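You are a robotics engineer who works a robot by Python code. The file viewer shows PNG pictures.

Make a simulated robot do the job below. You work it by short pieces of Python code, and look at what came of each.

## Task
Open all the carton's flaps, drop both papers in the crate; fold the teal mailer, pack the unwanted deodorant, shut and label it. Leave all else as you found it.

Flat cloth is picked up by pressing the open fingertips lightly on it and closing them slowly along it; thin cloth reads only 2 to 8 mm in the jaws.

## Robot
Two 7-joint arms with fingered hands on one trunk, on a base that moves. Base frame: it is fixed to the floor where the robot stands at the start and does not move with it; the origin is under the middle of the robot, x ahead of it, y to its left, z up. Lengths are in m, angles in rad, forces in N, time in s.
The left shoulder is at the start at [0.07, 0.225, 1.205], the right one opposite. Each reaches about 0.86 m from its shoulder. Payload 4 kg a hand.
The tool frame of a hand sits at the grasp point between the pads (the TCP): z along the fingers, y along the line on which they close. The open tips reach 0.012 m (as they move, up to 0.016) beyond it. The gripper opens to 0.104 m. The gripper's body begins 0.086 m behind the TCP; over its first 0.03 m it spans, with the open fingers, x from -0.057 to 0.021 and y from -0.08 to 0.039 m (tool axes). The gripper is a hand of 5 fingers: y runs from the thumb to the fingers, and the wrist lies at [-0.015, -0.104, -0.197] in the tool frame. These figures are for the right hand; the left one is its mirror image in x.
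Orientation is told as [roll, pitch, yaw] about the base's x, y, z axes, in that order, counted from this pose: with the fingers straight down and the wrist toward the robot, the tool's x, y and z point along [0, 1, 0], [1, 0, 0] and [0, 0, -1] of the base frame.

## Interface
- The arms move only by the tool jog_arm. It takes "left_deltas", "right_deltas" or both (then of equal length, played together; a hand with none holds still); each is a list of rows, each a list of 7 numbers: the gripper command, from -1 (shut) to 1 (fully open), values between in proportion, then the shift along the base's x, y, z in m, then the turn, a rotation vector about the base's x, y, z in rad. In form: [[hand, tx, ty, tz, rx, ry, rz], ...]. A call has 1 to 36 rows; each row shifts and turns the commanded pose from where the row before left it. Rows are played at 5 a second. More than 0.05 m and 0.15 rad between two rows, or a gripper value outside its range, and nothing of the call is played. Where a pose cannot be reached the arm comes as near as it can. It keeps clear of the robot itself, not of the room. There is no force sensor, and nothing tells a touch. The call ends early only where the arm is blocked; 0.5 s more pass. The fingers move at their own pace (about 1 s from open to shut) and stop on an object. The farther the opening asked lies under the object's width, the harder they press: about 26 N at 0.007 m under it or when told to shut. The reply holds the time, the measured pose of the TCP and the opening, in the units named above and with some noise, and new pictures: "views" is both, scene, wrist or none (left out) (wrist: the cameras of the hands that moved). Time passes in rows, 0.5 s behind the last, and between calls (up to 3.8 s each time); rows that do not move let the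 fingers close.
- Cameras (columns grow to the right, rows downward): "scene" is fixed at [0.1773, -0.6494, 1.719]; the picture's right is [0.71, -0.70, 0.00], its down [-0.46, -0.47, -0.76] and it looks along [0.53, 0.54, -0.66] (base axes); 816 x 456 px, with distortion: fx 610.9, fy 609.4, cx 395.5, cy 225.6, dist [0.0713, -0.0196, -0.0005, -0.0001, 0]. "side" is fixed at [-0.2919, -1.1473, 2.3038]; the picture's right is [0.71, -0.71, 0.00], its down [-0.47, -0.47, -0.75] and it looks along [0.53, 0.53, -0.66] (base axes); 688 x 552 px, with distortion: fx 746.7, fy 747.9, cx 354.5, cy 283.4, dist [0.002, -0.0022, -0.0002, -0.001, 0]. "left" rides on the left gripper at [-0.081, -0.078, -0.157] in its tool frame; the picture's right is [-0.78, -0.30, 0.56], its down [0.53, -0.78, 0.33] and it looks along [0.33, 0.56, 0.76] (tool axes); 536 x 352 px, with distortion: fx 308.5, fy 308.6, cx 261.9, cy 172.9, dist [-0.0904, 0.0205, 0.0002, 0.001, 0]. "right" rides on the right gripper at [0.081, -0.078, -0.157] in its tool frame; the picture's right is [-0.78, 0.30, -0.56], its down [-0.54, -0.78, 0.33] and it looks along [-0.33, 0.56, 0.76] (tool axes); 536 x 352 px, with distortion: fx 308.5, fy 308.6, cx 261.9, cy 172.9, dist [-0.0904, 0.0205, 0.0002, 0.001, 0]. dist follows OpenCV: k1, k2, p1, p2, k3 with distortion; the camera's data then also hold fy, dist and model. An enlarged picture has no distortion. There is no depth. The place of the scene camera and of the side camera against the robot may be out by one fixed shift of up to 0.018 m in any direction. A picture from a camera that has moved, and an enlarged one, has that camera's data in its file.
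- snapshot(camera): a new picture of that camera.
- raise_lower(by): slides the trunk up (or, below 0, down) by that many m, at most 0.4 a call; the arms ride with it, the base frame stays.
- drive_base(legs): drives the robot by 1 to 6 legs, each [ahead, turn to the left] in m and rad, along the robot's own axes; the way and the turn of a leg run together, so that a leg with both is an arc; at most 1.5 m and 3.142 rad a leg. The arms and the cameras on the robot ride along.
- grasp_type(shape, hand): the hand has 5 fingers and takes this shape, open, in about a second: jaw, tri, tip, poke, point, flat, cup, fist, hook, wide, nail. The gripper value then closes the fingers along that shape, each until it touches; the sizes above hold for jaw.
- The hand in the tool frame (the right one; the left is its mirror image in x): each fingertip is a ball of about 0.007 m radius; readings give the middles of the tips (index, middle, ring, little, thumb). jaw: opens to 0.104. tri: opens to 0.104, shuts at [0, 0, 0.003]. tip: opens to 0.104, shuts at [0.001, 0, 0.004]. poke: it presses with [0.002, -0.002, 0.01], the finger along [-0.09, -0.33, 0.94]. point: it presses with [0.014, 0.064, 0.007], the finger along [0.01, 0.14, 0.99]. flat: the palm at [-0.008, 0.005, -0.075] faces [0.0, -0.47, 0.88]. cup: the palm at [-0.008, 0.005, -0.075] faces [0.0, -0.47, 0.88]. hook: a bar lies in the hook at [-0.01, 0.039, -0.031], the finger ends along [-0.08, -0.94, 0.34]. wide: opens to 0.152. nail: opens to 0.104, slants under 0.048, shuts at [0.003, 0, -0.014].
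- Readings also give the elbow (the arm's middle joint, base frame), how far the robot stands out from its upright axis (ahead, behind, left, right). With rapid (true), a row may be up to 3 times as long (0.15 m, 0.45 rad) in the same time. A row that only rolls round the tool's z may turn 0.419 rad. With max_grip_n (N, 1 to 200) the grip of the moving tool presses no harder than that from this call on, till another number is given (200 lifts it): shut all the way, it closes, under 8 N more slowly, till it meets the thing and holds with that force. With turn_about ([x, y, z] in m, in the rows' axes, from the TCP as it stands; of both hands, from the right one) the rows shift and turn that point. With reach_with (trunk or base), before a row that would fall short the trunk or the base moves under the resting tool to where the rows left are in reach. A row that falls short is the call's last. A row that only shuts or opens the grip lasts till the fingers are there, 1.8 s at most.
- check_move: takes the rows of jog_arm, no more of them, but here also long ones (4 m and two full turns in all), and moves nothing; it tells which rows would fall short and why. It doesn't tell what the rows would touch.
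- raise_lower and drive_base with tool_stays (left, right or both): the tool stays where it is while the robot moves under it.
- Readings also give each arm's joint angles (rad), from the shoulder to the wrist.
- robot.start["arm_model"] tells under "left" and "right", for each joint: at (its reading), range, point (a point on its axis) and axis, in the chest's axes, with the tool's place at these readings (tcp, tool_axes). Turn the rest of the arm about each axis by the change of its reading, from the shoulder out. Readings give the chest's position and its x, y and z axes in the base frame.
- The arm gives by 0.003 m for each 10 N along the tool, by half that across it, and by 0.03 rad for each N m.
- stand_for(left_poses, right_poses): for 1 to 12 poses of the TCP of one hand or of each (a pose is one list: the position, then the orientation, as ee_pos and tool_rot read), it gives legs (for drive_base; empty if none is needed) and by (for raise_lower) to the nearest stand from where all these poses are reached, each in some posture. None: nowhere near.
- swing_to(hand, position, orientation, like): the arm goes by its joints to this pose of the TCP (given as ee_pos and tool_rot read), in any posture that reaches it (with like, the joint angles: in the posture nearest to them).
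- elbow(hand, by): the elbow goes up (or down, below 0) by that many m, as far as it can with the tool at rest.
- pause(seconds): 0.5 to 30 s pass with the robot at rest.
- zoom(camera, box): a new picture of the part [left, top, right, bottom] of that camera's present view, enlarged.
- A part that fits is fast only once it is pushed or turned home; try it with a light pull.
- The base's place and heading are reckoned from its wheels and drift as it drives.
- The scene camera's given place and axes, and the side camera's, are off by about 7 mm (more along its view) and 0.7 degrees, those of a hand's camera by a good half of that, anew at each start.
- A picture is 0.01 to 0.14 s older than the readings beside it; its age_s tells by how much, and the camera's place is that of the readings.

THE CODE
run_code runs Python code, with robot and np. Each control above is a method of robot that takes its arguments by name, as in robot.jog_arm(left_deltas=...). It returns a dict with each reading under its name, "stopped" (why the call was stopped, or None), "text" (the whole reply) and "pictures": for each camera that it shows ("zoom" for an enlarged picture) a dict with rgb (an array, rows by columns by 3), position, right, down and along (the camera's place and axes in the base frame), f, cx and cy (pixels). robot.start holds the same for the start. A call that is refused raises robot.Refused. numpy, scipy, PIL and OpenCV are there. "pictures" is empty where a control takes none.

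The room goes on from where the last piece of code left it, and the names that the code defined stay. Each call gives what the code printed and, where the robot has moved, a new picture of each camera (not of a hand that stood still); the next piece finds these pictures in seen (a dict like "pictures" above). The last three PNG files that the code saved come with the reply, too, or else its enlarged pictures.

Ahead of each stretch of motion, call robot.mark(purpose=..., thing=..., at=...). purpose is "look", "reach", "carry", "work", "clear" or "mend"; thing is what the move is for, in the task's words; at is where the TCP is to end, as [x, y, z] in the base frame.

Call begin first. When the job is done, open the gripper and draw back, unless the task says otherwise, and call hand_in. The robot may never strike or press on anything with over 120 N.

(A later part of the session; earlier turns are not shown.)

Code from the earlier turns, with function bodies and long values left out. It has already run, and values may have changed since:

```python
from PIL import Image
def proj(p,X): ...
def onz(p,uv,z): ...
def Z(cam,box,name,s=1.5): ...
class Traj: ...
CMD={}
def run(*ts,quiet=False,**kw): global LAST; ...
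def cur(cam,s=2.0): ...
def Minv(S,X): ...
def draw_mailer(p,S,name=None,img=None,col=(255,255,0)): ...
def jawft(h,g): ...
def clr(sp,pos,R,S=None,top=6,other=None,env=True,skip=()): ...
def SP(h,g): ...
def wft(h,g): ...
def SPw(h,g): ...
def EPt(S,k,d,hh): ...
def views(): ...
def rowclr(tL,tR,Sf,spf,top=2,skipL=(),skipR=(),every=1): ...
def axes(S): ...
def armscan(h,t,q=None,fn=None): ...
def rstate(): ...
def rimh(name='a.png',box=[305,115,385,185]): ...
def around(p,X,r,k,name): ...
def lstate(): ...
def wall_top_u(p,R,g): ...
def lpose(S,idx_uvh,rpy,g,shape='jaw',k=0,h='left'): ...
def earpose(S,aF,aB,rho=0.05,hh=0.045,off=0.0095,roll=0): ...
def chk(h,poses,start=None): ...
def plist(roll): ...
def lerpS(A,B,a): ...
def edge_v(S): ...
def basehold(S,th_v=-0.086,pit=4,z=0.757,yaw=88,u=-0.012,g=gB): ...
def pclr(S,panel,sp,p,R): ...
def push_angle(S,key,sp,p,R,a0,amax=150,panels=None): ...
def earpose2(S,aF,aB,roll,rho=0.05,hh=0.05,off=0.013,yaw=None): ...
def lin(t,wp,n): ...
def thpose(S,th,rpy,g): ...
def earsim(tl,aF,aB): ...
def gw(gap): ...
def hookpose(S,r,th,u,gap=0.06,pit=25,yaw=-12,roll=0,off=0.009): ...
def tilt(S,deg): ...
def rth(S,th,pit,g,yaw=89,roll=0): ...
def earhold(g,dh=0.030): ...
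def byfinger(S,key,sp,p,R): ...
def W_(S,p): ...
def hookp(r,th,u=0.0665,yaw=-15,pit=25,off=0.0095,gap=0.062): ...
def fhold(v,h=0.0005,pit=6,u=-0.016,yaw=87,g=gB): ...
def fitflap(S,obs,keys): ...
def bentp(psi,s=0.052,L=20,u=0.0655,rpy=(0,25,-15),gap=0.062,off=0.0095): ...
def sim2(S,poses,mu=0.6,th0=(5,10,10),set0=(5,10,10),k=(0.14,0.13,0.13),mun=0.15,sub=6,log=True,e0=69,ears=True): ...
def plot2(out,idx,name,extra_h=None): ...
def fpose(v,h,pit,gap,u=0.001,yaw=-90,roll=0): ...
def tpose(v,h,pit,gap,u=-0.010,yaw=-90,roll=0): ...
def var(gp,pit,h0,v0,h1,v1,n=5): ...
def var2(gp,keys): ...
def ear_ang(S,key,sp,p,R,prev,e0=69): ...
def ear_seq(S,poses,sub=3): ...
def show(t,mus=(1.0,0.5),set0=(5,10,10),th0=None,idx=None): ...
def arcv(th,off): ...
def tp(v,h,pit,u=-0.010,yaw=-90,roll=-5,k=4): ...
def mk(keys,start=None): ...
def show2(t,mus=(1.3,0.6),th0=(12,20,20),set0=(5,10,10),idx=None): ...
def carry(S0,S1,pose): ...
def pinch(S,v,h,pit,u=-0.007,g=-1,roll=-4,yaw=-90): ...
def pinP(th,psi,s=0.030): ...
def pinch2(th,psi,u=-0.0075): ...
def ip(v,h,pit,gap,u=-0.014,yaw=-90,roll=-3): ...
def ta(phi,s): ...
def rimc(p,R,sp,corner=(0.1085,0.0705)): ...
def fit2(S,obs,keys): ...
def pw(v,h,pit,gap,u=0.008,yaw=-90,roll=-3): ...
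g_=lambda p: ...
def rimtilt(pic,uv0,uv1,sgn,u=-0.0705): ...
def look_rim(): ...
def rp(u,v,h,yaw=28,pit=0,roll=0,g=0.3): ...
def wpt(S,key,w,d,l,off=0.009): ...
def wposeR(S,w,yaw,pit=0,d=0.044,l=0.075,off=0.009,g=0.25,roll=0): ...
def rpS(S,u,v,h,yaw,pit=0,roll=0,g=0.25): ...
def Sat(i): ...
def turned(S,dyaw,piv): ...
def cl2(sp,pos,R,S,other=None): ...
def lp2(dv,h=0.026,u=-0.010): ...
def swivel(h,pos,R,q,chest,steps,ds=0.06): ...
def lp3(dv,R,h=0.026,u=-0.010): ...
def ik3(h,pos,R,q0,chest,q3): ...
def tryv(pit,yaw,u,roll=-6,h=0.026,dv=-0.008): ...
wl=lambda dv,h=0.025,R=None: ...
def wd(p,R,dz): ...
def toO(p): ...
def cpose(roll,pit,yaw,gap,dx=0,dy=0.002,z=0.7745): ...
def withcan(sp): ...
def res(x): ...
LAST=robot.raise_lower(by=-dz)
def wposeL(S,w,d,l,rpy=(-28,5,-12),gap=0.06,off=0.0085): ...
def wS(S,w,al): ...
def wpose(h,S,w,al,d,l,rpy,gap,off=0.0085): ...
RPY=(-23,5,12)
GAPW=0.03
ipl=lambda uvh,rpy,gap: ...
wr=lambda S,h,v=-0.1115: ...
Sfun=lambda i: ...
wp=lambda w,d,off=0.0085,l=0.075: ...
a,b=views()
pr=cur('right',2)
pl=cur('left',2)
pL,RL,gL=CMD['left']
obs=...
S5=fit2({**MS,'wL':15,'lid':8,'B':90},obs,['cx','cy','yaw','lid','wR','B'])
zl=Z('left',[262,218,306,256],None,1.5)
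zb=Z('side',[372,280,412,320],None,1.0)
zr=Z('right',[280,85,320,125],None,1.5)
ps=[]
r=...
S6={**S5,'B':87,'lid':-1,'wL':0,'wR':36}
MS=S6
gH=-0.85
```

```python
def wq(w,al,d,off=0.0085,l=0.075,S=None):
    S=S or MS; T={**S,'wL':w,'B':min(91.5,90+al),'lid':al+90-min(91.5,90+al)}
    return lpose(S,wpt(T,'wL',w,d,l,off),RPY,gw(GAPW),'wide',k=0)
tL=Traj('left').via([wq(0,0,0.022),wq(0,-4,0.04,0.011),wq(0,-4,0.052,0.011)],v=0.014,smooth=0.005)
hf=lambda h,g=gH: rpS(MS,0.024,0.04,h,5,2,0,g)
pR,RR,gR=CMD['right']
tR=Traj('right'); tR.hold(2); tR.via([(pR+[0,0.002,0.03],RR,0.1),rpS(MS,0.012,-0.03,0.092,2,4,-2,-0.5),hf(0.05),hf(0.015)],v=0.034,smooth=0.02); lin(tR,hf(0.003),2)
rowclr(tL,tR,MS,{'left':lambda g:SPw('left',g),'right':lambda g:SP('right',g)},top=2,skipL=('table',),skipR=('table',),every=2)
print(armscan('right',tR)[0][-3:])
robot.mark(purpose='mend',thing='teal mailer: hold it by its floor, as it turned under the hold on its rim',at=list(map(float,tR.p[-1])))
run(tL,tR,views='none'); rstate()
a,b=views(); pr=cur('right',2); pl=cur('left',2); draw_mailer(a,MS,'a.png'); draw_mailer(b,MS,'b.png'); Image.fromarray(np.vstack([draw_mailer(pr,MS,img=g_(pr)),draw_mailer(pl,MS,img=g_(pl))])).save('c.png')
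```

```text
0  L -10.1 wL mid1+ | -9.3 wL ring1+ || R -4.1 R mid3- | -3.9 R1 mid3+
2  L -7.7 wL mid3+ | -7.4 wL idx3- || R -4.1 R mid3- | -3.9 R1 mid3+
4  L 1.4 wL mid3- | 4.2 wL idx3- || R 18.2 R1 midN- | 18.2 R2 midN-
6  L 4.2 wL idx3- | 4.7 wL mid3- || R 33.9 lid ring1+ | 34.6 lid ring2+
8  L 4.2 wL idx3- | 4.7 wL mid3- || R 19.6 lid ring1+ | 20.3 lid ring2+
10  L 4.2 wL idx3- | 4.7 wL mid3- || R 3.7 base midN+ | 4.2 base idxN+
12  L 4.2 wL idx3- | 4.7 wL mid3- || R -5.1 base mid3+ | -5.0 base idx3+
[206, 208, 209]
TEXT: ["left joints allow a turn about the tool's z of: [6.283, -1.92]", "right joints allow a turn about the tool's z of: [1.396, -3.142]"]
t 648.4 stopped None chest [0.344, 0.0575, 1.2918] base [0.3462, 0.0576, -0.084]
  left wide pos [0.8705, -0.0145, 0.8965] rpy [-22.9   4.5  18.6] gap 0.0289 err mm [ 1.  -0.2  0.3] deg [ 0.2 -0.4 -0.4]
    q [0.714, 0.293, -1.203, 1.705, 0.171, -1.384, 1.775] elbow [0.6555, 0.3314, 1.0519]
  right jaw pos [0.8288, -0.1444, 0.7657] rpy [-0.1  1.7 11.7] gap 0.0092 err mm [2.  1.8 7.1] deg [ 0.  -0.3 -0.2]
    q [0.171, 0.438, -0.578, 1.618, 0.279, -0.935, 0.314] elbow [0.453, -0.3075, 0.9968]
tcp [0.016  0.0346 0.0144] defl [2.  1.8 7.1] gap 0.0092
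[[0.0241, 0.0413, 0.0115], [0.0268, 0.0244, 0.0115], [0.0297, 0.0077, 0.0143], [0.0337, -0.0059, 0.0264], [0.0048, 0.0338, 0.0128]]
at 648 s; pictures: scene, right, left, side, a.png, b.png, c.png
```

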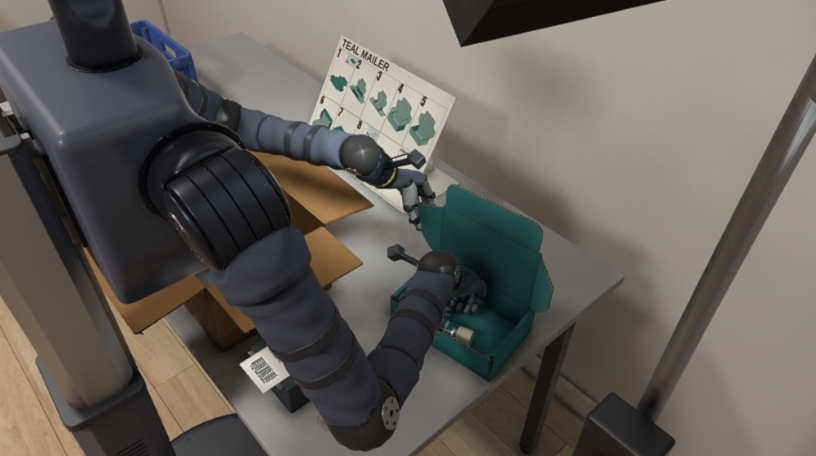

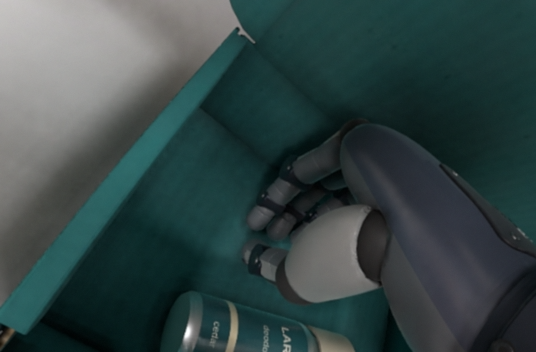

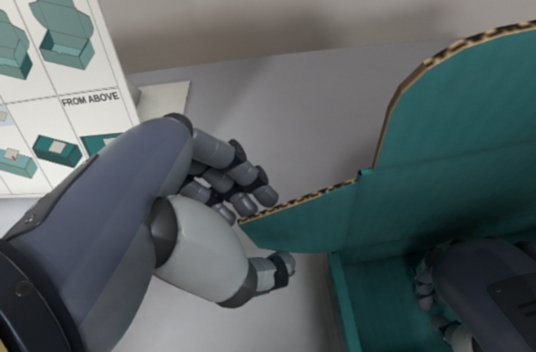

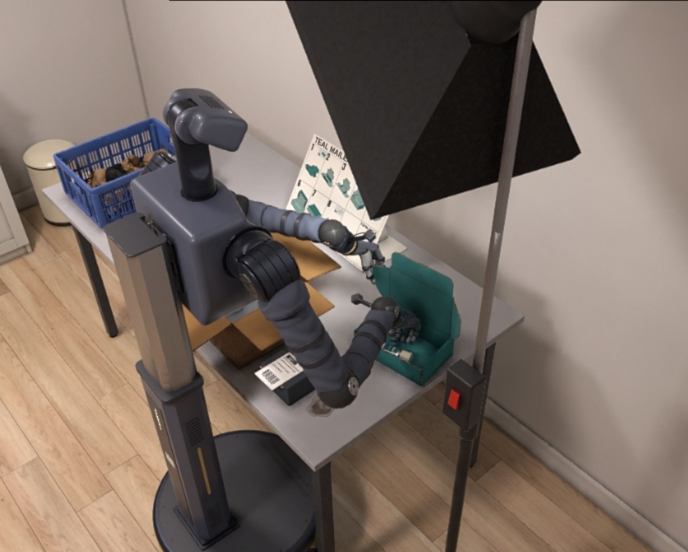

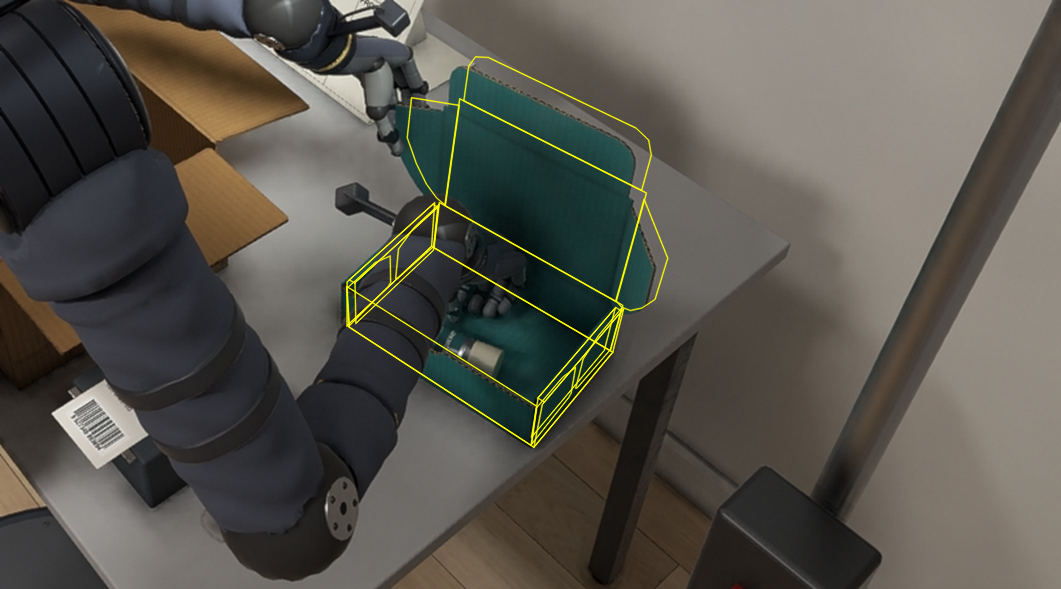

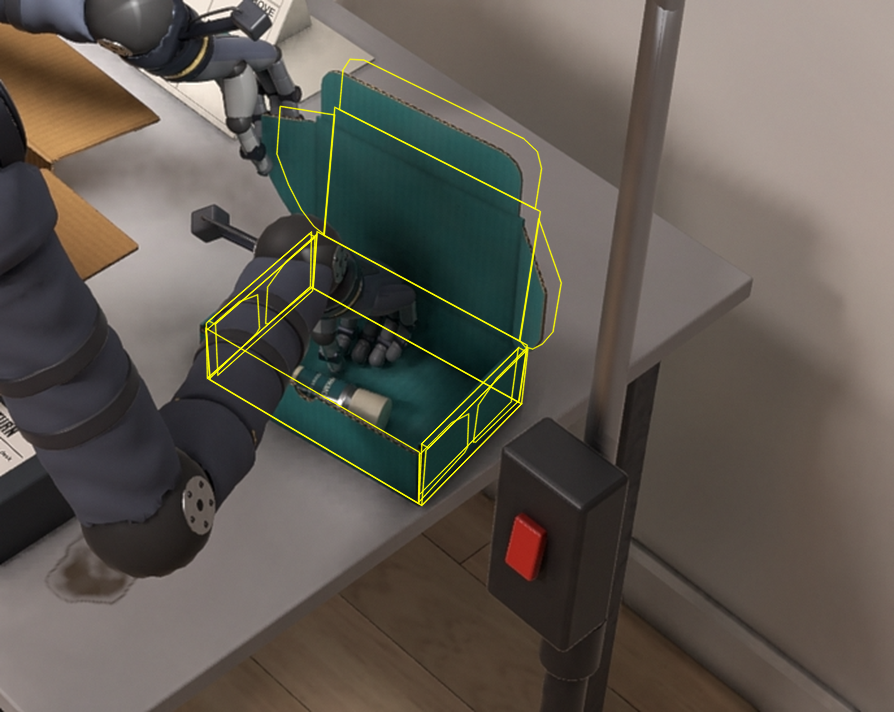

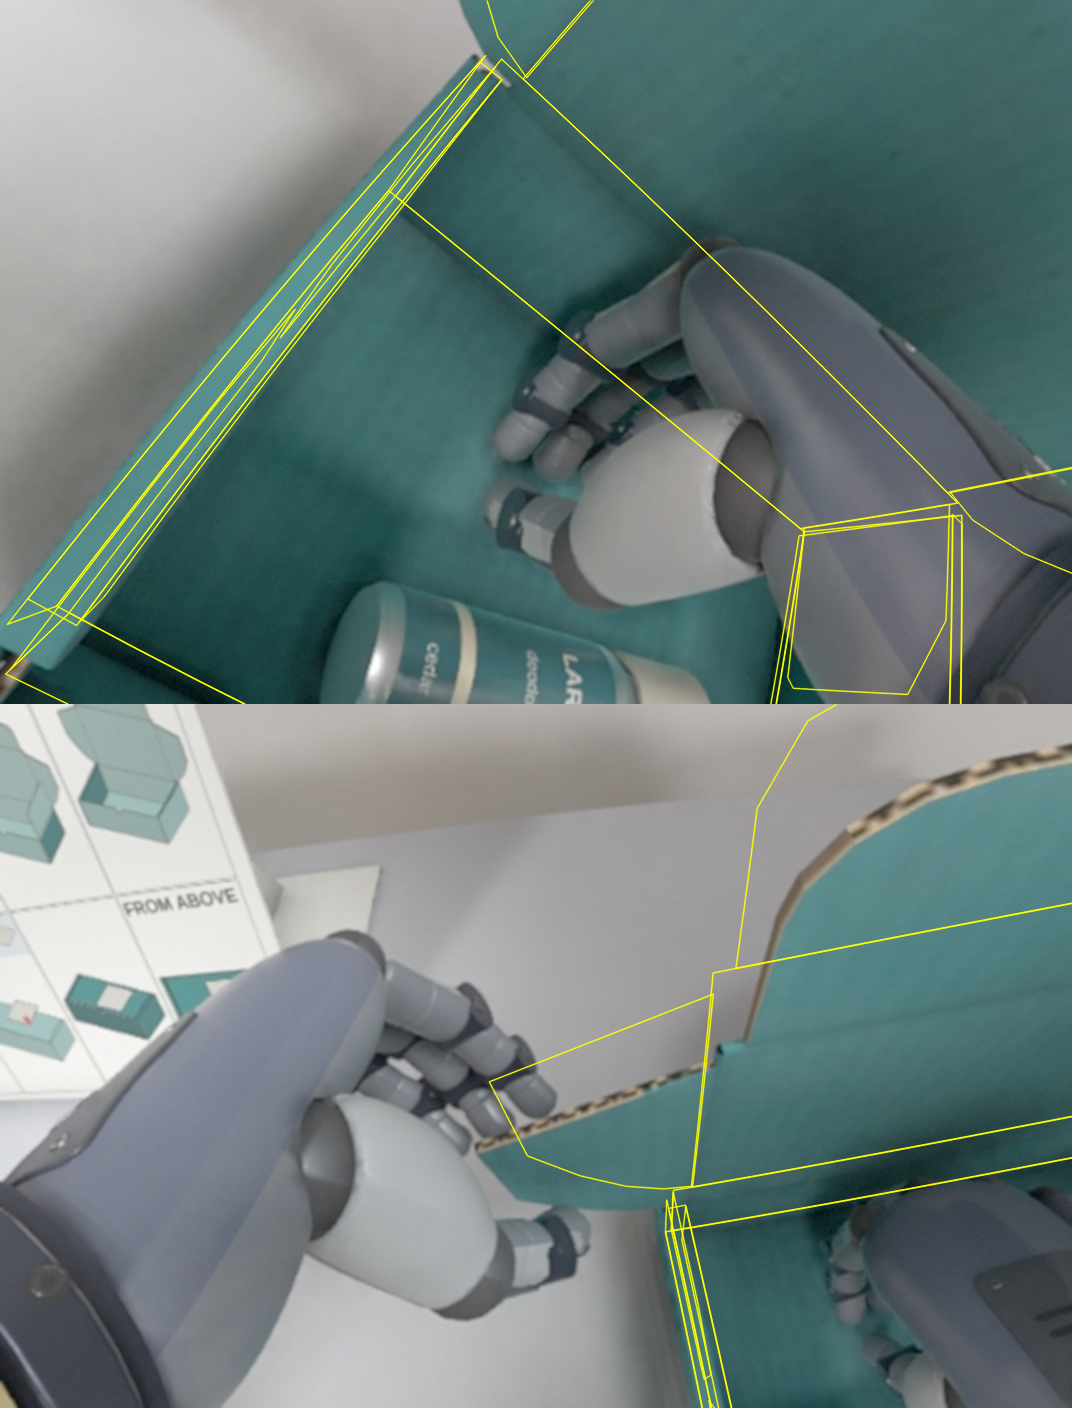

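```python
obs=[(a,(533,448),'R',0,-0.074),(a,(538,402),'F',0.068,0.1125),(a,(632,199),'lid',0.143,-0.105),(a,(655,269),'wR',0.058,0.115),(a,(444,108),'lid',0.143,0.105),(a,(396,107),'wL',0.058,0.115),
(b,(202,326),'F',0.068,-0.1125),(b,(421,447),'F',0.068,0.1125),(b,(420,506),'R',0,-0.074),(b,(546,294),'wR',0.058,0.115),(b,(523,217),'lid',0.143,-0.105),(b,(262,116),'wL',0.058,0.115),
(pr,(512,88),'lid',0,0.105),(pl,(720,341),'lid',0.143,0.105),(pl,(476,445),'wL',0.058,0.115),(pl,(517,494),'wL',0.058,0.062)]
MS=fit2(MS,obs,['cx','cy','yaw','lid','wR','wL','B']); U_,V_,Z_=axes(MS)
Image.fromarray(np.vstack([draw_mailer(pr,MS,img=g_(pr)),draw_mailer(pl,MS,img=g_(pl))])).save('c.png')
pL,RL,gL=CMD['left']; print(clr(SPw('left',gL),pL,RL,MS,top=4)); print(np.round([Minv(MS,pL+RL@f) for f in wft('left',gL)],3).tolist())
```

```text
{'cx': 0.8174, 'cy': -0.1781, 'yaw': 7.5425, 'lid': -1.1291, 'wR': 38.0044, 'wL': 2.0022, 'B': 91.9038} [-0. -4. -2.  1.  2.  1. -1. -2.  2. -2.  2. -3.  1.  1. -2.  3.  1. -3. -0. -1.  3.  2.  2. -1. -8. -7.  0.  2.  7. -0.  5. -0.]
9.9 wL th3+ | 11.9 wL th2+ | 13.6 wL th1+ | 16.1 wL mid3-
[[0.096, 0.153, 0.142], [0.092, 0.168, 0.135], [0.09, 0.184, 0.132], [0.087, 0.204, 0.139], [0.051, 0.15, 0.144]]
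at 648 s; pictures: c.png
```

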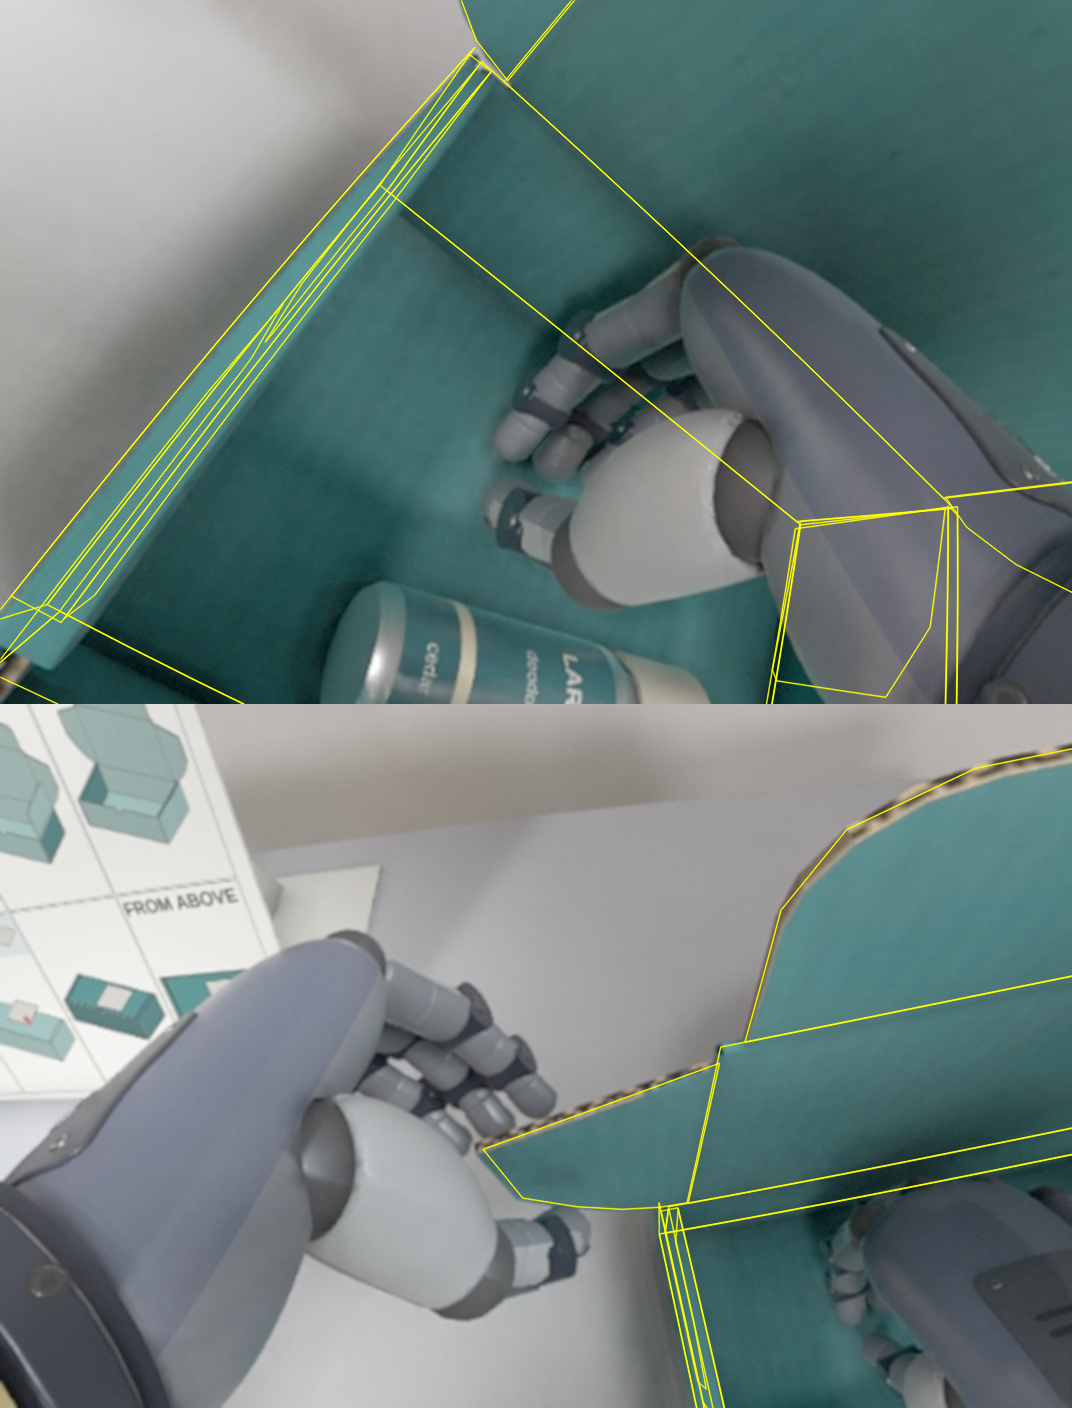

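```python
tL=Traj('left')
for w,al,d in ((0,0,0.051),(6,5,0.051),(15,8,0.050),(26,9,0.049),(38,9,0.0475),(50,8,0.046)): tL.add(*wq(w,al,d))
print(np.round([Minv(MS,p+R@wft('left',gL)[0]) for p,R in zip(tL.p,tL.R)],3).tolist())
print(clr(SPw('left',gL),tL.p[-1],tL.R[-1],{**MS,'wL':50,'lid':6.5},top=4,other=(SP('right',gH),CMD['right'][0],CMD['right'][1])))
robot.mark(purpose='work',thing='teal mailer: left wing of the lid',at=list(map(float,tL.p[-1])))
run(tL,views='none',quiet=True); lstate()
a,b=views(); pr=cur('right',2); pl=cur('left',2); S5={**MS,'wL':50,'lid':6.5}; draw_mailer(b,S5,'b.png'); Image.fromarray(np.vstack([draw_mailer(pr,S5,img=g_(pr)),draw_mailer(pl,S5,img=g_(pl))])).save('c.png')
```

```text
[[0.096, 0.153, 0.142], [0.083, 0.156, 0.143], [0.069, 0.156, 0.143], [0.057, 0.155, 0.142], [0.047, 0.152, 0.14], [0.038, 0.147, 0.139], [0.032, 0.141, 0.138]]
1.1 wL idx3- | 4.9 wL idxN- | 9.6 wL mid3- | 10.7 wL idx2-
TEXT: ["left joints allow a turn about the tool's z of: [6.283, -1.396]"]
L tcp [0.01   0.1444 0.1419] defl [0.3 1.6 0.8] gap 0.0304
[[0.033, 0.1429, 0.1385], [0.0284, 0.1574, 0.1324], [0.0266, 0.1737, 0.1296], [0.0251, 0.1929, 0.1348], [-0.0123, 0.1383, 0.1412]]
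at 650 s; pictures: scene, left, side, b.png, c.png
```

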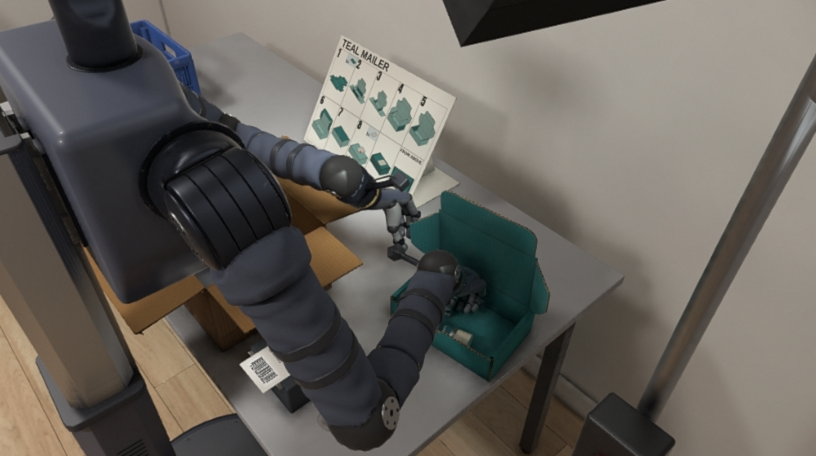

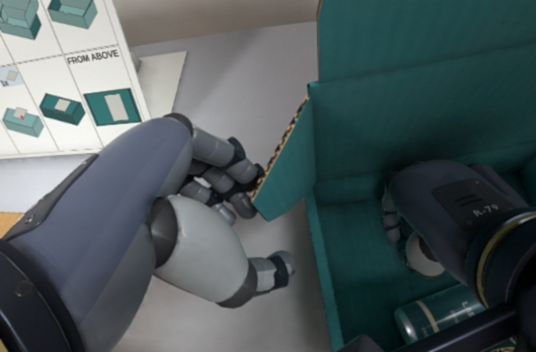

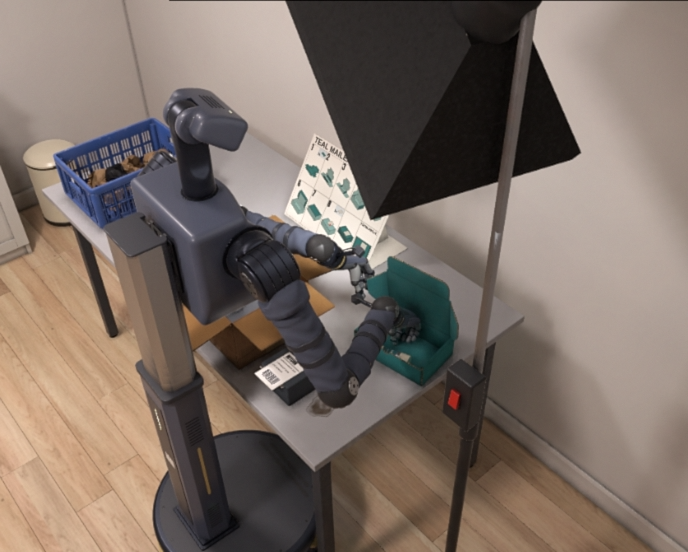

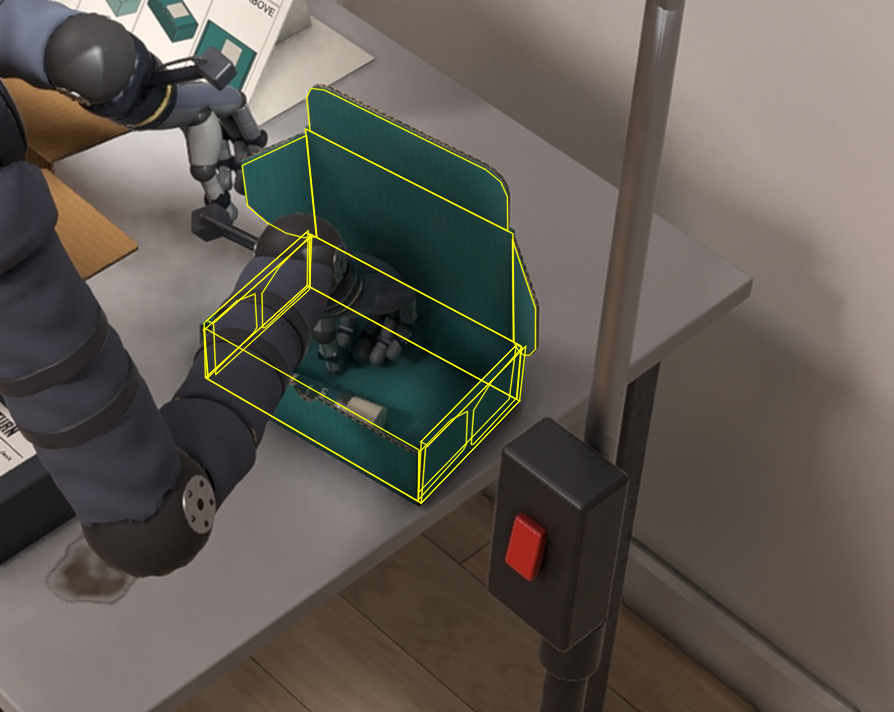

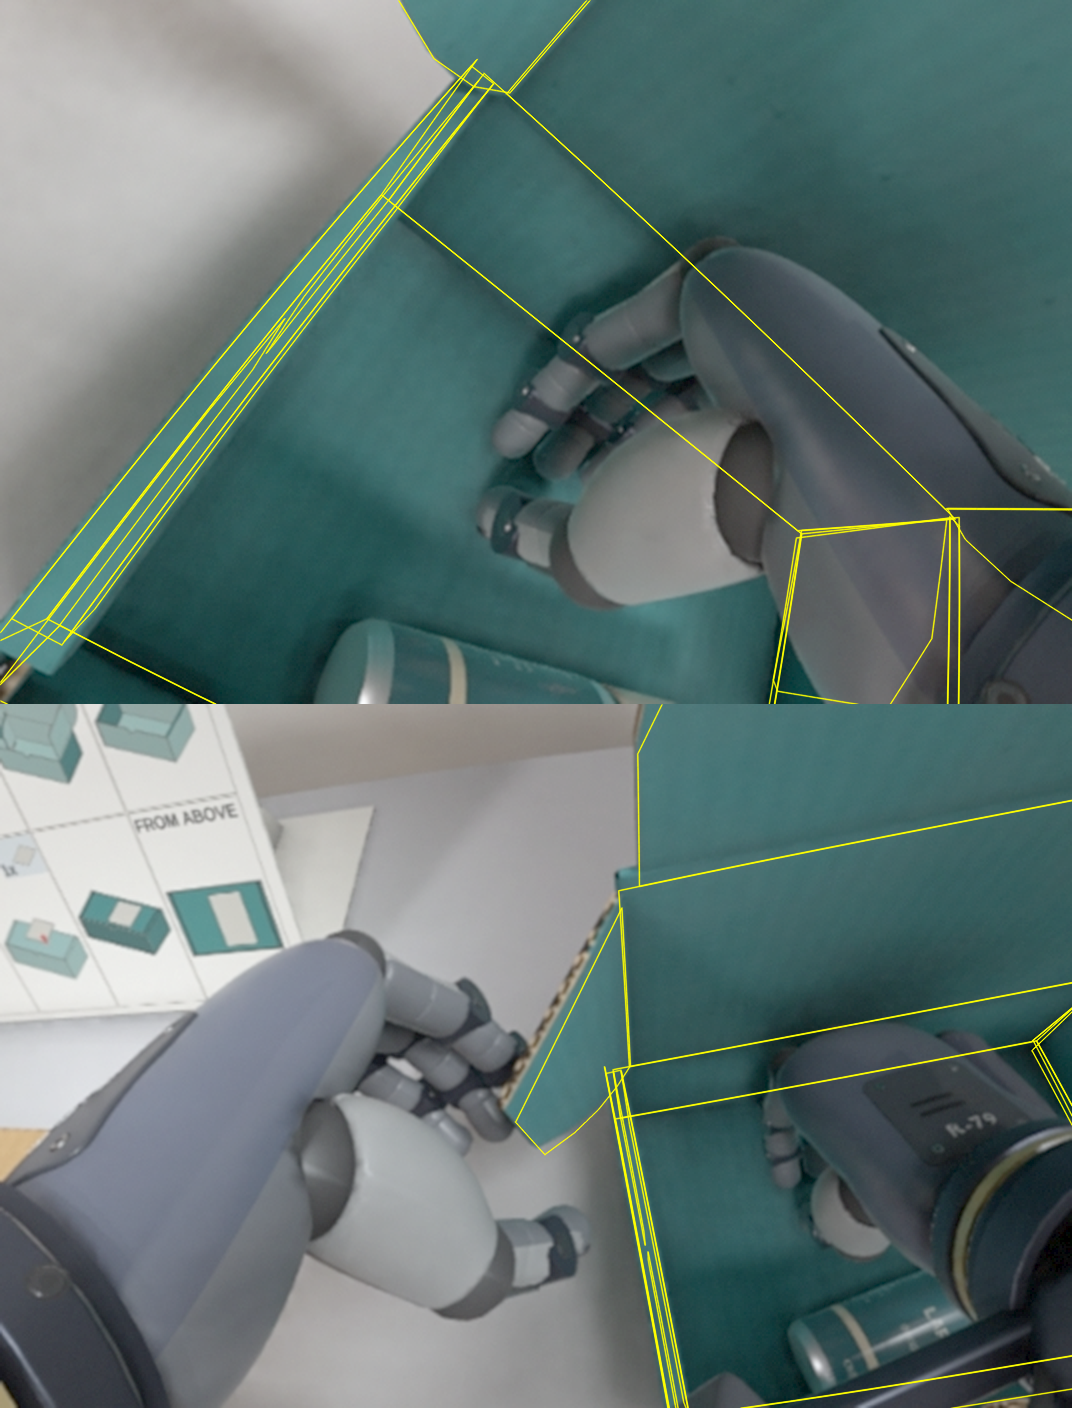

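```python
def wq2(h,w,al,d,off=0.0085,l=0.075,S=None,rpy=None):
    S=S or MS; key='wL' if h=='left' else 'wR'; T={**S,key:w,'B':min(91.5,90+al),'lid':al+90-min(91.5,90+al)}; rpy=rpy or RPY
    if h=='right': rpy=(-rpy[0],rpy[1],-rpy[2])
    return lpose(S,wpt(T,key,w,d,l,off),rpy,gw(GAPW) if h=='left' else GAPW/0.052-1,'wide' if h=='left' else 'jaw',k=0,h=h)
tL=Traj('left')
for w,al,d in ((61,6,0.045),(72,4,0.0438),(82,2,0.0428)): tL.add(*wq(w,al,d))
for w,al,d,l in ((70,2,0.0445,0.077),(54,2,0.0465,0.081),(40,1.5,0.048,0.086),(36,1,0.049,0.09)): tL.add(*wq(w,al,d,l=l))
gW=GAPW/0.052-1
ipr=lambda uvh,rpy,g: lpose(MS,uvh,rpy,g,'jaw',k=0,h='right')
tR=Traj('right'); tR.hold(5)
tR.via([hf(0.045),ipr((0.005,-0.03,0.11),(5,3,0),-0.7),ipr((0.0,-0.13,0.145),(16,4,-6),-0.5),ipr((0.03,-0.178,0.158),(22,5,-11),gW),wq2('right',37,1,0.056,0.02,0.09),wq2('right',37,1,0.049,0.0125,0.09)],v=0.04,smooth=0.015)
Sfun=lambda i:{**MS,'lid':[6,4,2,0][min(i,3)],'wL':([50,61,72,82,70,54,40]+[40]*30)[i]}
rowclr(tL,tR,Sfun,{'left':lambda g:SPw('left',g),'right':lambda g:SP('right',g)},top=2,skipL=('table',),skipR=('table',),every=1)
ch=np.array(LAST['chest position']); print(armscan('right',tR)[0][-4:])
```

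```text
0  L 0.7 wL idx3- | 4.5 wL idxN- || R -5.1 base mid3+ | -5.0 base idx3+
1  L 0.7 wL idx3- | 3.6 wL idxN- || R -5.1 base mid3+ | -5.0 base idx3+
2  L 0.6 wL idx3- | 2.7 wL idxN- || R -5.1 base mid3+ | -5.0 base idx3+
3  L 0.5 wL idx3- | 1.9 wL idxN- || R -5.1 base mid3+ | -5.0 base idx3+
4  L 0.6 wL idx3- | 2.9 wL idxN- || R -5.1 base mid3+ | -5.0 base idx3+
5  L 0.7 wL idx3- | 4.6 wL idxN- || R -5.1 base mid3+ | -5.0 base idx3+
6  L 1.3 wL idx3- | 6.7 wL idxN- || R 6.3 lid palm+ | 10.3 lid mid1+
7  L 5.8 wL idx3- | 11.2 wL idxN- || R 8.8 lid palm+ | 12.8 lid mid1+
8  L 5.8 wL idx3- | 11.2 wL idxN- || R 16.7 lid palm+ | 20.5 lid ring1+
9  L 5.8 wL idx3- | 11.2 wL idxN- || R 24.5 lid palm+ | 27.9 lid ring1+
10  L 5.8 wL idx3- | 11.2 wL idxN- || R 20.4 wR lit1+ | 21.1 wR lit2+
11  L 5.8 wL idx3- | 11.2 wL idxN- || R 5.0 wR ring1+ | 5.9 wR ring2+
12  L 5.8 wL idx3- | 11.2 wL idxN- || R 2.8 wR mid1+ | 3.5 wR mid2+
13  L 5.8 wL idx3- | 11.2 wL idxN- || R 10.0 wR idx2- | 10.1 wR idx3-
14  L 5.8 wL idx3- | 11.2 wL idxN- || R 11.7 wR idx3- | 17.0 wR idxN-
15  L 5.8 wL idx3- | 11.2 wL idxN- || R 7.4 wR idx3- | 13.0 wR idxN-
[93, 80, 86, 94]
at 650 s; pictures: none, as the robot has not moved
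```

```python
tR=Traj('right'); tR.hold(5)
tR.via([rpS(MS,0.02,0.038,0.05,5,2,0,gH),ipr((-0.002,-0.03,0.11),(5,3,0),-0.7),ipr((-0.014,-0.135,0.143),(16,4,-6),-0.5),ipr((0.014,-0.182,0.155),(22,5,-11),gW),wq2('right',37,1,0.064,0.022,0.09),wq2('right',37,1,0.049,0.0125,0.09)],v=0.04,smooth=0.015)
cl=[clr(SP('right',g),p,R,{**MS,'lid':0,'wL':40},top=1,skip=('table','base')) for p,R,g in zip(tR.p,tR.R,tR.g)][6:]; print(cl)
tL.hold(len(tR)-len(tL)); x=robot.check_move(left_deltas=tL.rows(),right_deltas=tR.rows())['text']; print(x[:60])
if x.startswith('every') and min(float(c.split()[0]) for c in cl if c)>5:
    robot.mark(purpose='work',thing='teal mailer: both wings of the lid',at=list(map(float,tR.p[-1])))
    run(tL,tR,views='none')
    a,b=views(); pr=cur('right',2); pl=cur('left',2); S5={**MS,'wL':42,'lid':0}; draw_mailer(a,S5,'a.png'); draw_mailer(b,S5,'b.png'); Image.fromarray(np.vstack([draw_mailer(pr,S5,img=g_(pr)),draw_mailer(pl,S5,img=g_(pl))])).save('c.png')
```

```text
['8.0 lid palm+', '11.7 lid palm+', '20.5 lid palm+', '29.7 lid palm+', '31.0 wR palm+', '17.4 wR lit1+', '15.4 wR mid1+', '13.0 wR idx1+', '22.6 wR idxN-', '12.6 wR idx3-', '7.4 wR idx3-']
every row is in reach
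left fingertips at the last pose, as n
TEXT: ["left joints allow a turn about the tool's z of: [6.283, -1.396]", "right joints allow a turn about the tool's z of: [2.793, -1.745]"]
t 654.6 stopped None chest [0.3469, 0.0577, 1.2927] base [0.3462, 0.0576, -0.084]
  left wide pos [0.8243, -0.0256, 0.912] rpy [-22.4   4.8  19.4] gap 0.0298 err mm [ 0.5 -1.1  0.1] deg [ 0.6  0.  -0.2]
    q [0.675, 0.276, -1.23, 1.848, 0.119, -1.538, 1.836] elbow [0.6452, 0.3312, 1.0449]
  right jaw pos [0.8641, -0.3262, 0.9129] rpy [23.4  5.2 -4.5] gap 0.0302 err mm [-2.2  0.2  1. ] deg [ 0.4  0.1 -0.1]
    q [0.274, 0.787, -0.194, 1.564, 1.094, -1.089, 0.23] elbow [0.4581, -0.4108, 1.069]
at 655 s; pictures: scene, right, left, side, a.png, b.png, c.png
```

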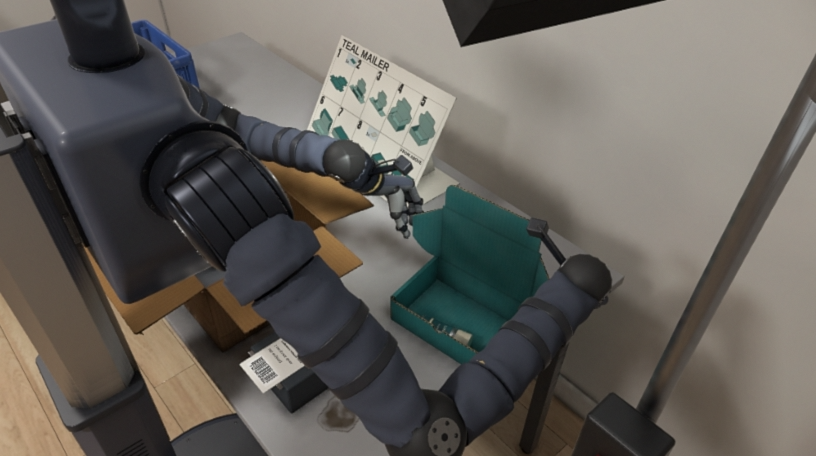

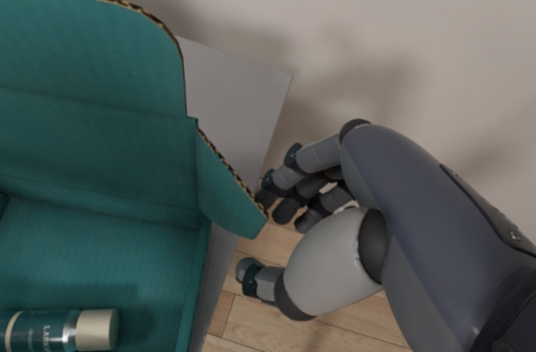

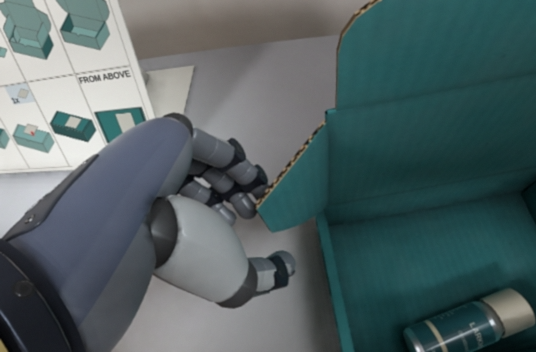

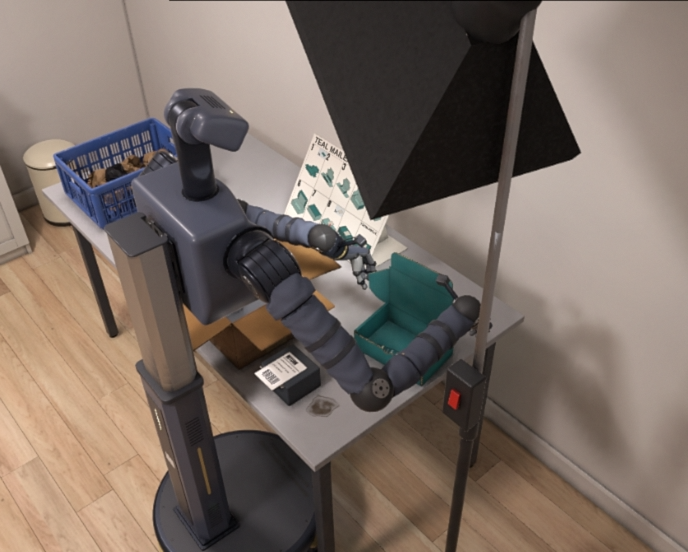

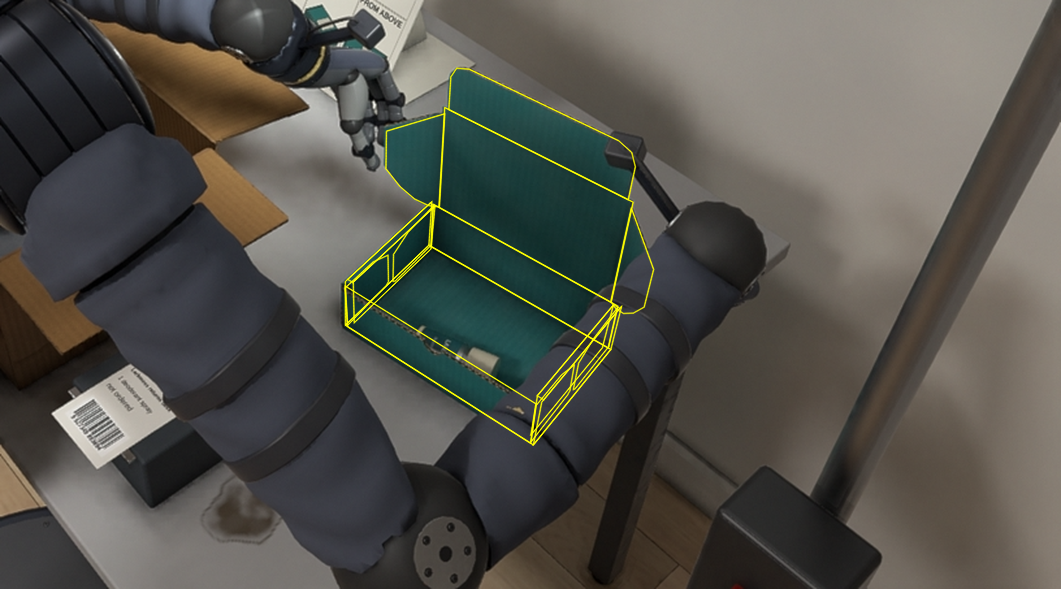

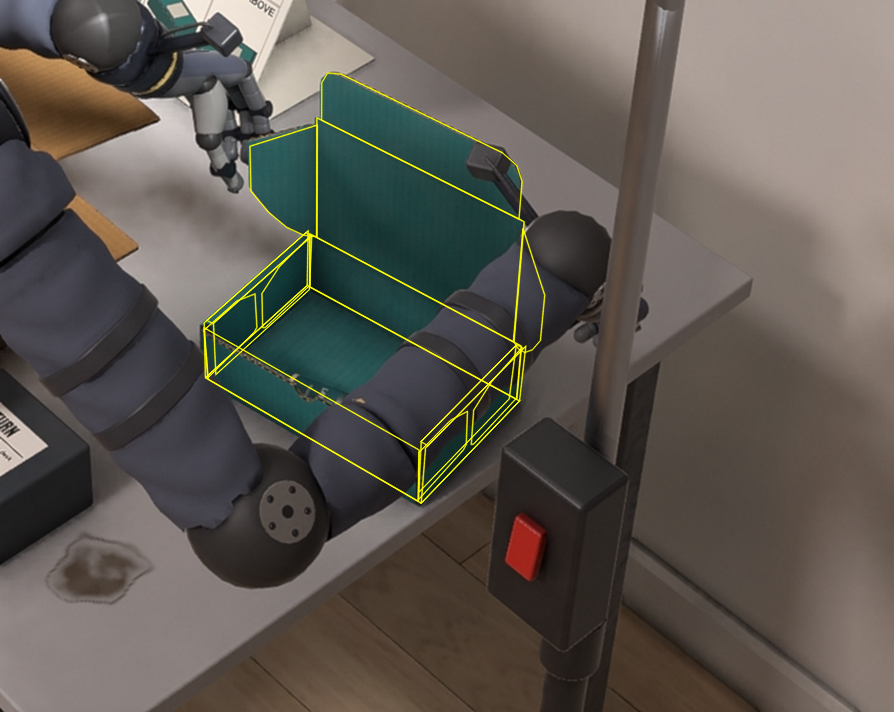

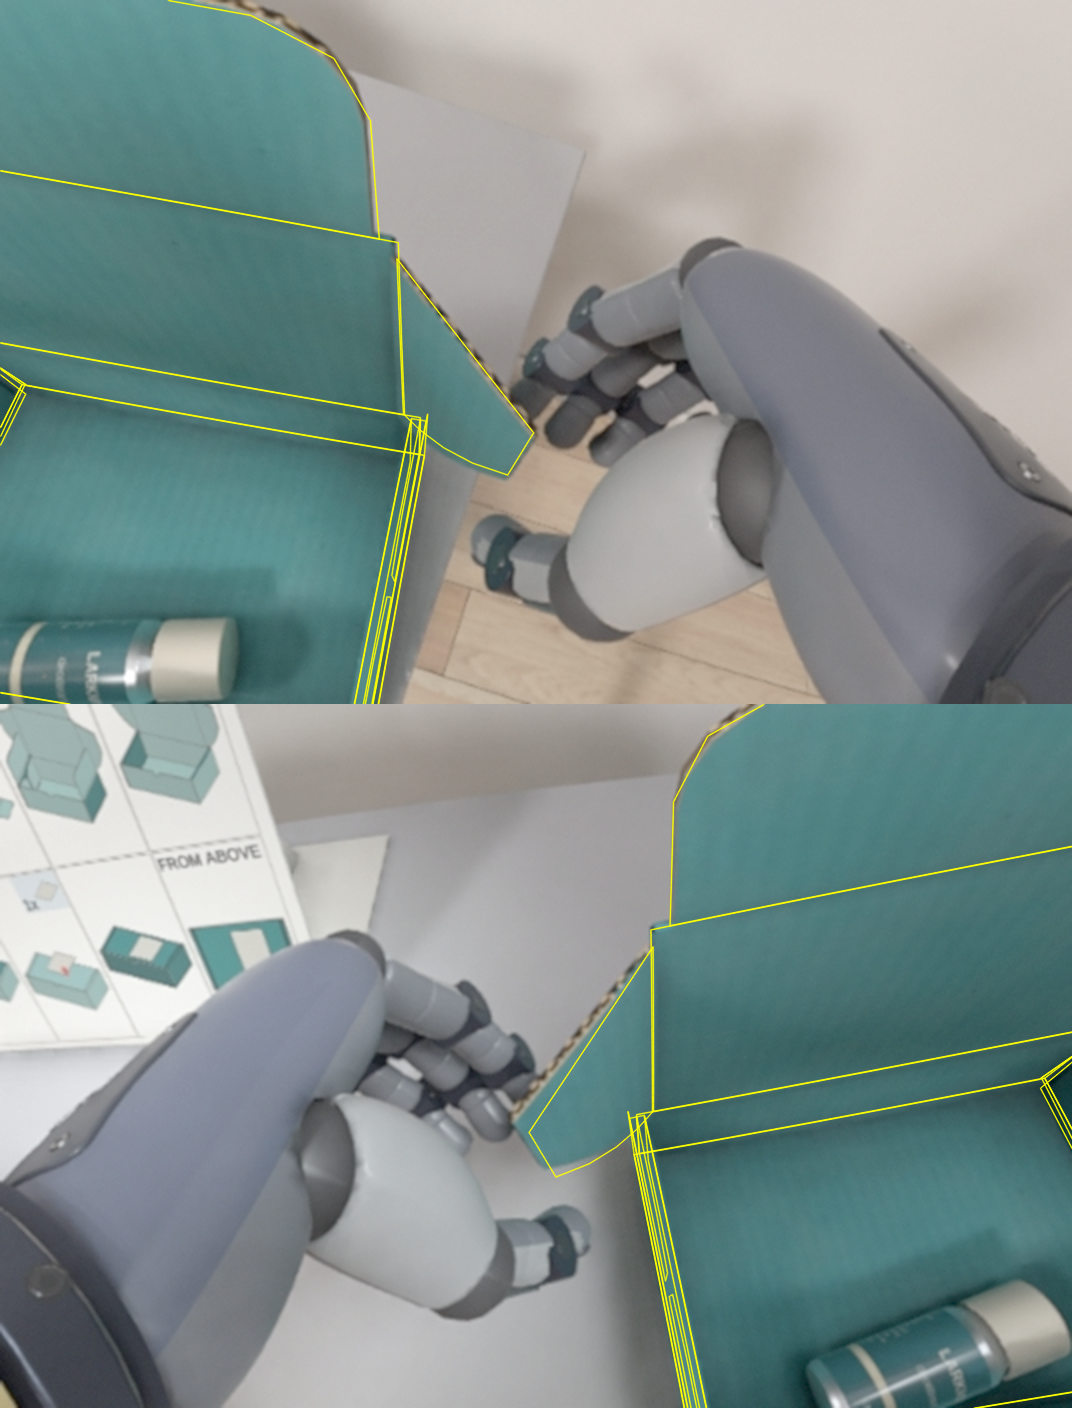

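```python
obs=[(a,(343,284),'F',0.068,-0.1125),(a,(343,325),'L',0,0.074),(a,(631,199),'lid',0.143,-0.105),(a,(444,108),'lid',0.143,0.105),
(b,(202,326),'F',0.068,-0.1125),(b,(523,217),'lid',0.143,-0.105),(b,(317,117),'lid',0.143,0.105),
(pr,(395,238),'lid',0.143,-0.105),(pr,(533,436),'wR',0.058,0.115),(pr,(505,478),'wR',0.058,0.062),(pr,(402,415),'lid',0,-0.105),
(pl,(652,222),'lid',0.143,0.105),(pl,(512,416),'wL',0.058,0.115),(pl,(545,463),'wL',0.058,0.062)]
MS=fit2(MS,obs,['cx','cy','yaw','lid','wR','wL','B']); U_,V_,Z_=axes(MS); lstate(); rstate()
print([np.round(Minv(MS,onz(pl,uv,0.7513+0.0185)),3).tolist() for uv in ((1055,610),(830,695))])
SQ=[(44,1.5,0.048),(54,2,0.0468),(65,2,0.0455),(76,2,0.0442),(87,2,0.043),(96,2,0.042)]
TI=[(96,al,0.042) for al in (7,13,20,27,34,41,47,52)]
oth=lambda h,ps:((SPw('left',ps[2]) if h=='left' else SP('right',ps[2])),ps[0],ps[1])
for w,al,d in (SQ[-1],TI[3],TI[-1]):
    L_,R_=wq2('left',w,al,d,l=0.09),wq2('right',w,al,d,l=0.09); T={**MS,'wL':w,'wR':w,'B':91.5,'lid':al-1.5}
    print(al,clr(*oth('left',L_),T,top=5,skip=('table',),other=oth('right',R_)),'||',clr(*oth('right',R_),T,top=4,skip=('table',)))
```

```text
{'cx': 0.8164, 'cy': -0.1778, 'yaw': 7.4444, 'lid': -0.6022, 'wR': 38.784, 'wL': 36.9048, 'B': 91.908} [ 1.  2.  1. -0.  2.  2.  0. -1.  0.  1.  1.  4. -0. -0.  2.  3. -3. -2. -0. -1.  1.  2. -3.  1.  2. -1. -1.  0.]
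L tcp [0.0275 0.1499 0.1607] defl [ 0.5 -1.1  0.1] gap 0.0298
[[0.0505, 0.1483, 0.1572], [0.0459, 0.1629, 0.1512], [0.0442, 0.1791, 0.1483], [0.0428, 0.1984, 0.1535], [0.0052, 0.1439, 0.16]]
tcp [ 0.028  -0.1533  0.1616] defl [-2.2  0.2  1. ] gap 0.0302
[[0.0509, -0.1511, 0.1582], [0.0472, -0.1661, 0.1518], [0.0436, -0.1827, 0.1484], [0.042, -0.1997, 0.1538], [0.0055, -0.1472, 0.1611]]
[[-0.04, -0.056, 0.018], [-0.059, 0.051, 0.018]]
2 0.5 wL idx3- | 0.9 wL idxN- | 3.9 wL idx2- | 12.1 wL idx1- | 15.9 wL mid3- || 0.5 wR idx3- | 0.9 wR idxN- | 3.9 wR idx2- | 12.1 wR idx1-
27 0.5 wL idx3- | 1.3 wL idxN- | 3.5 wL idx2- | 10.7 wL idx1- | 12.8 lid idx1+ || 0.5 wR idx3- | 1.3 wR idxN- | 3.5 wR idx2- | 10.7 wR idx1-
52 0.5 wL idx3- | 1.6 wL idxN- | 3.3 wL idx2- | 5.6 L midN- | 5.6 L1 midN- || 0.5 wR idx3- | 1.7 wR idxN- | 3.3 wR idx2- | 5.8 R midN-
at 655 s; pictures: none, as the robot has not moved
```

```python
tL=Traj('left'); tR=Traj('right')
tL.add(*wq2('left',37.5,1.3,0.0488,l=0.09)); tR.add(*wq2('right',38.5,1.3,0.0488,l=0.09))
for w,al,d in SQ: tL.add(*wq2('left',w,al,d,l=0.09)); tR.add(*wq2('right',w,al,d,l=0.09))
robot.mark(purpose='work',thing='teal mailer: both wings of the lid',at=list(map(float,tR.p[-1])))
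run(tL,tR,views='none',quiet=True); lstate(); rstate()
a,b=views(); pr=cur('right',2); pl=cur('left',2); S5={**MS,'wL':96,'wR':96,'lid':0}; draw_mailer(a,S5,'a.png'); draw_mailer(b,S5,'b.png'); Image.fromarray(np.vstack([draw_mailer(pr,S5,img=g_(pr)),draw_mailer(pl,S5,img=g_(pl))])).save('c.png')
```

```text
TEXT: ["left joints allow a turn about the tool's z of: [4.538, -0.873]", "right joints allow a turn about the tool's z of: [2.793, -2.967]"]
L tcp [0.0038 0.111  0.1592] defl [ 0.1  0.2 -0.2] gap 0.0297
[[0.0267, 0.1093, 0.1557], [0.0222, 0.1239, 0.1497], [0.0204, 0.1402, 0.1468], [0.019, 0.1594, 0.152], [-0.0186, 0.1049, 0.1585]]
tcp [ 0.0021 -0.1095  0.1612] defl [-1.7  1.2  1.8] gap 0.0312
[[0.0249, -0.1075, 0.1578], [0.0212, -0.1225, 0.1515], [0.0175, -0.139, 0.1482], [0.0158, -0.156, 0.1537], [-0.0212, -0.1048, 0.1606]]
at 656 s; pictures: scene, right, left, side, a.png, b.png, c.png
```

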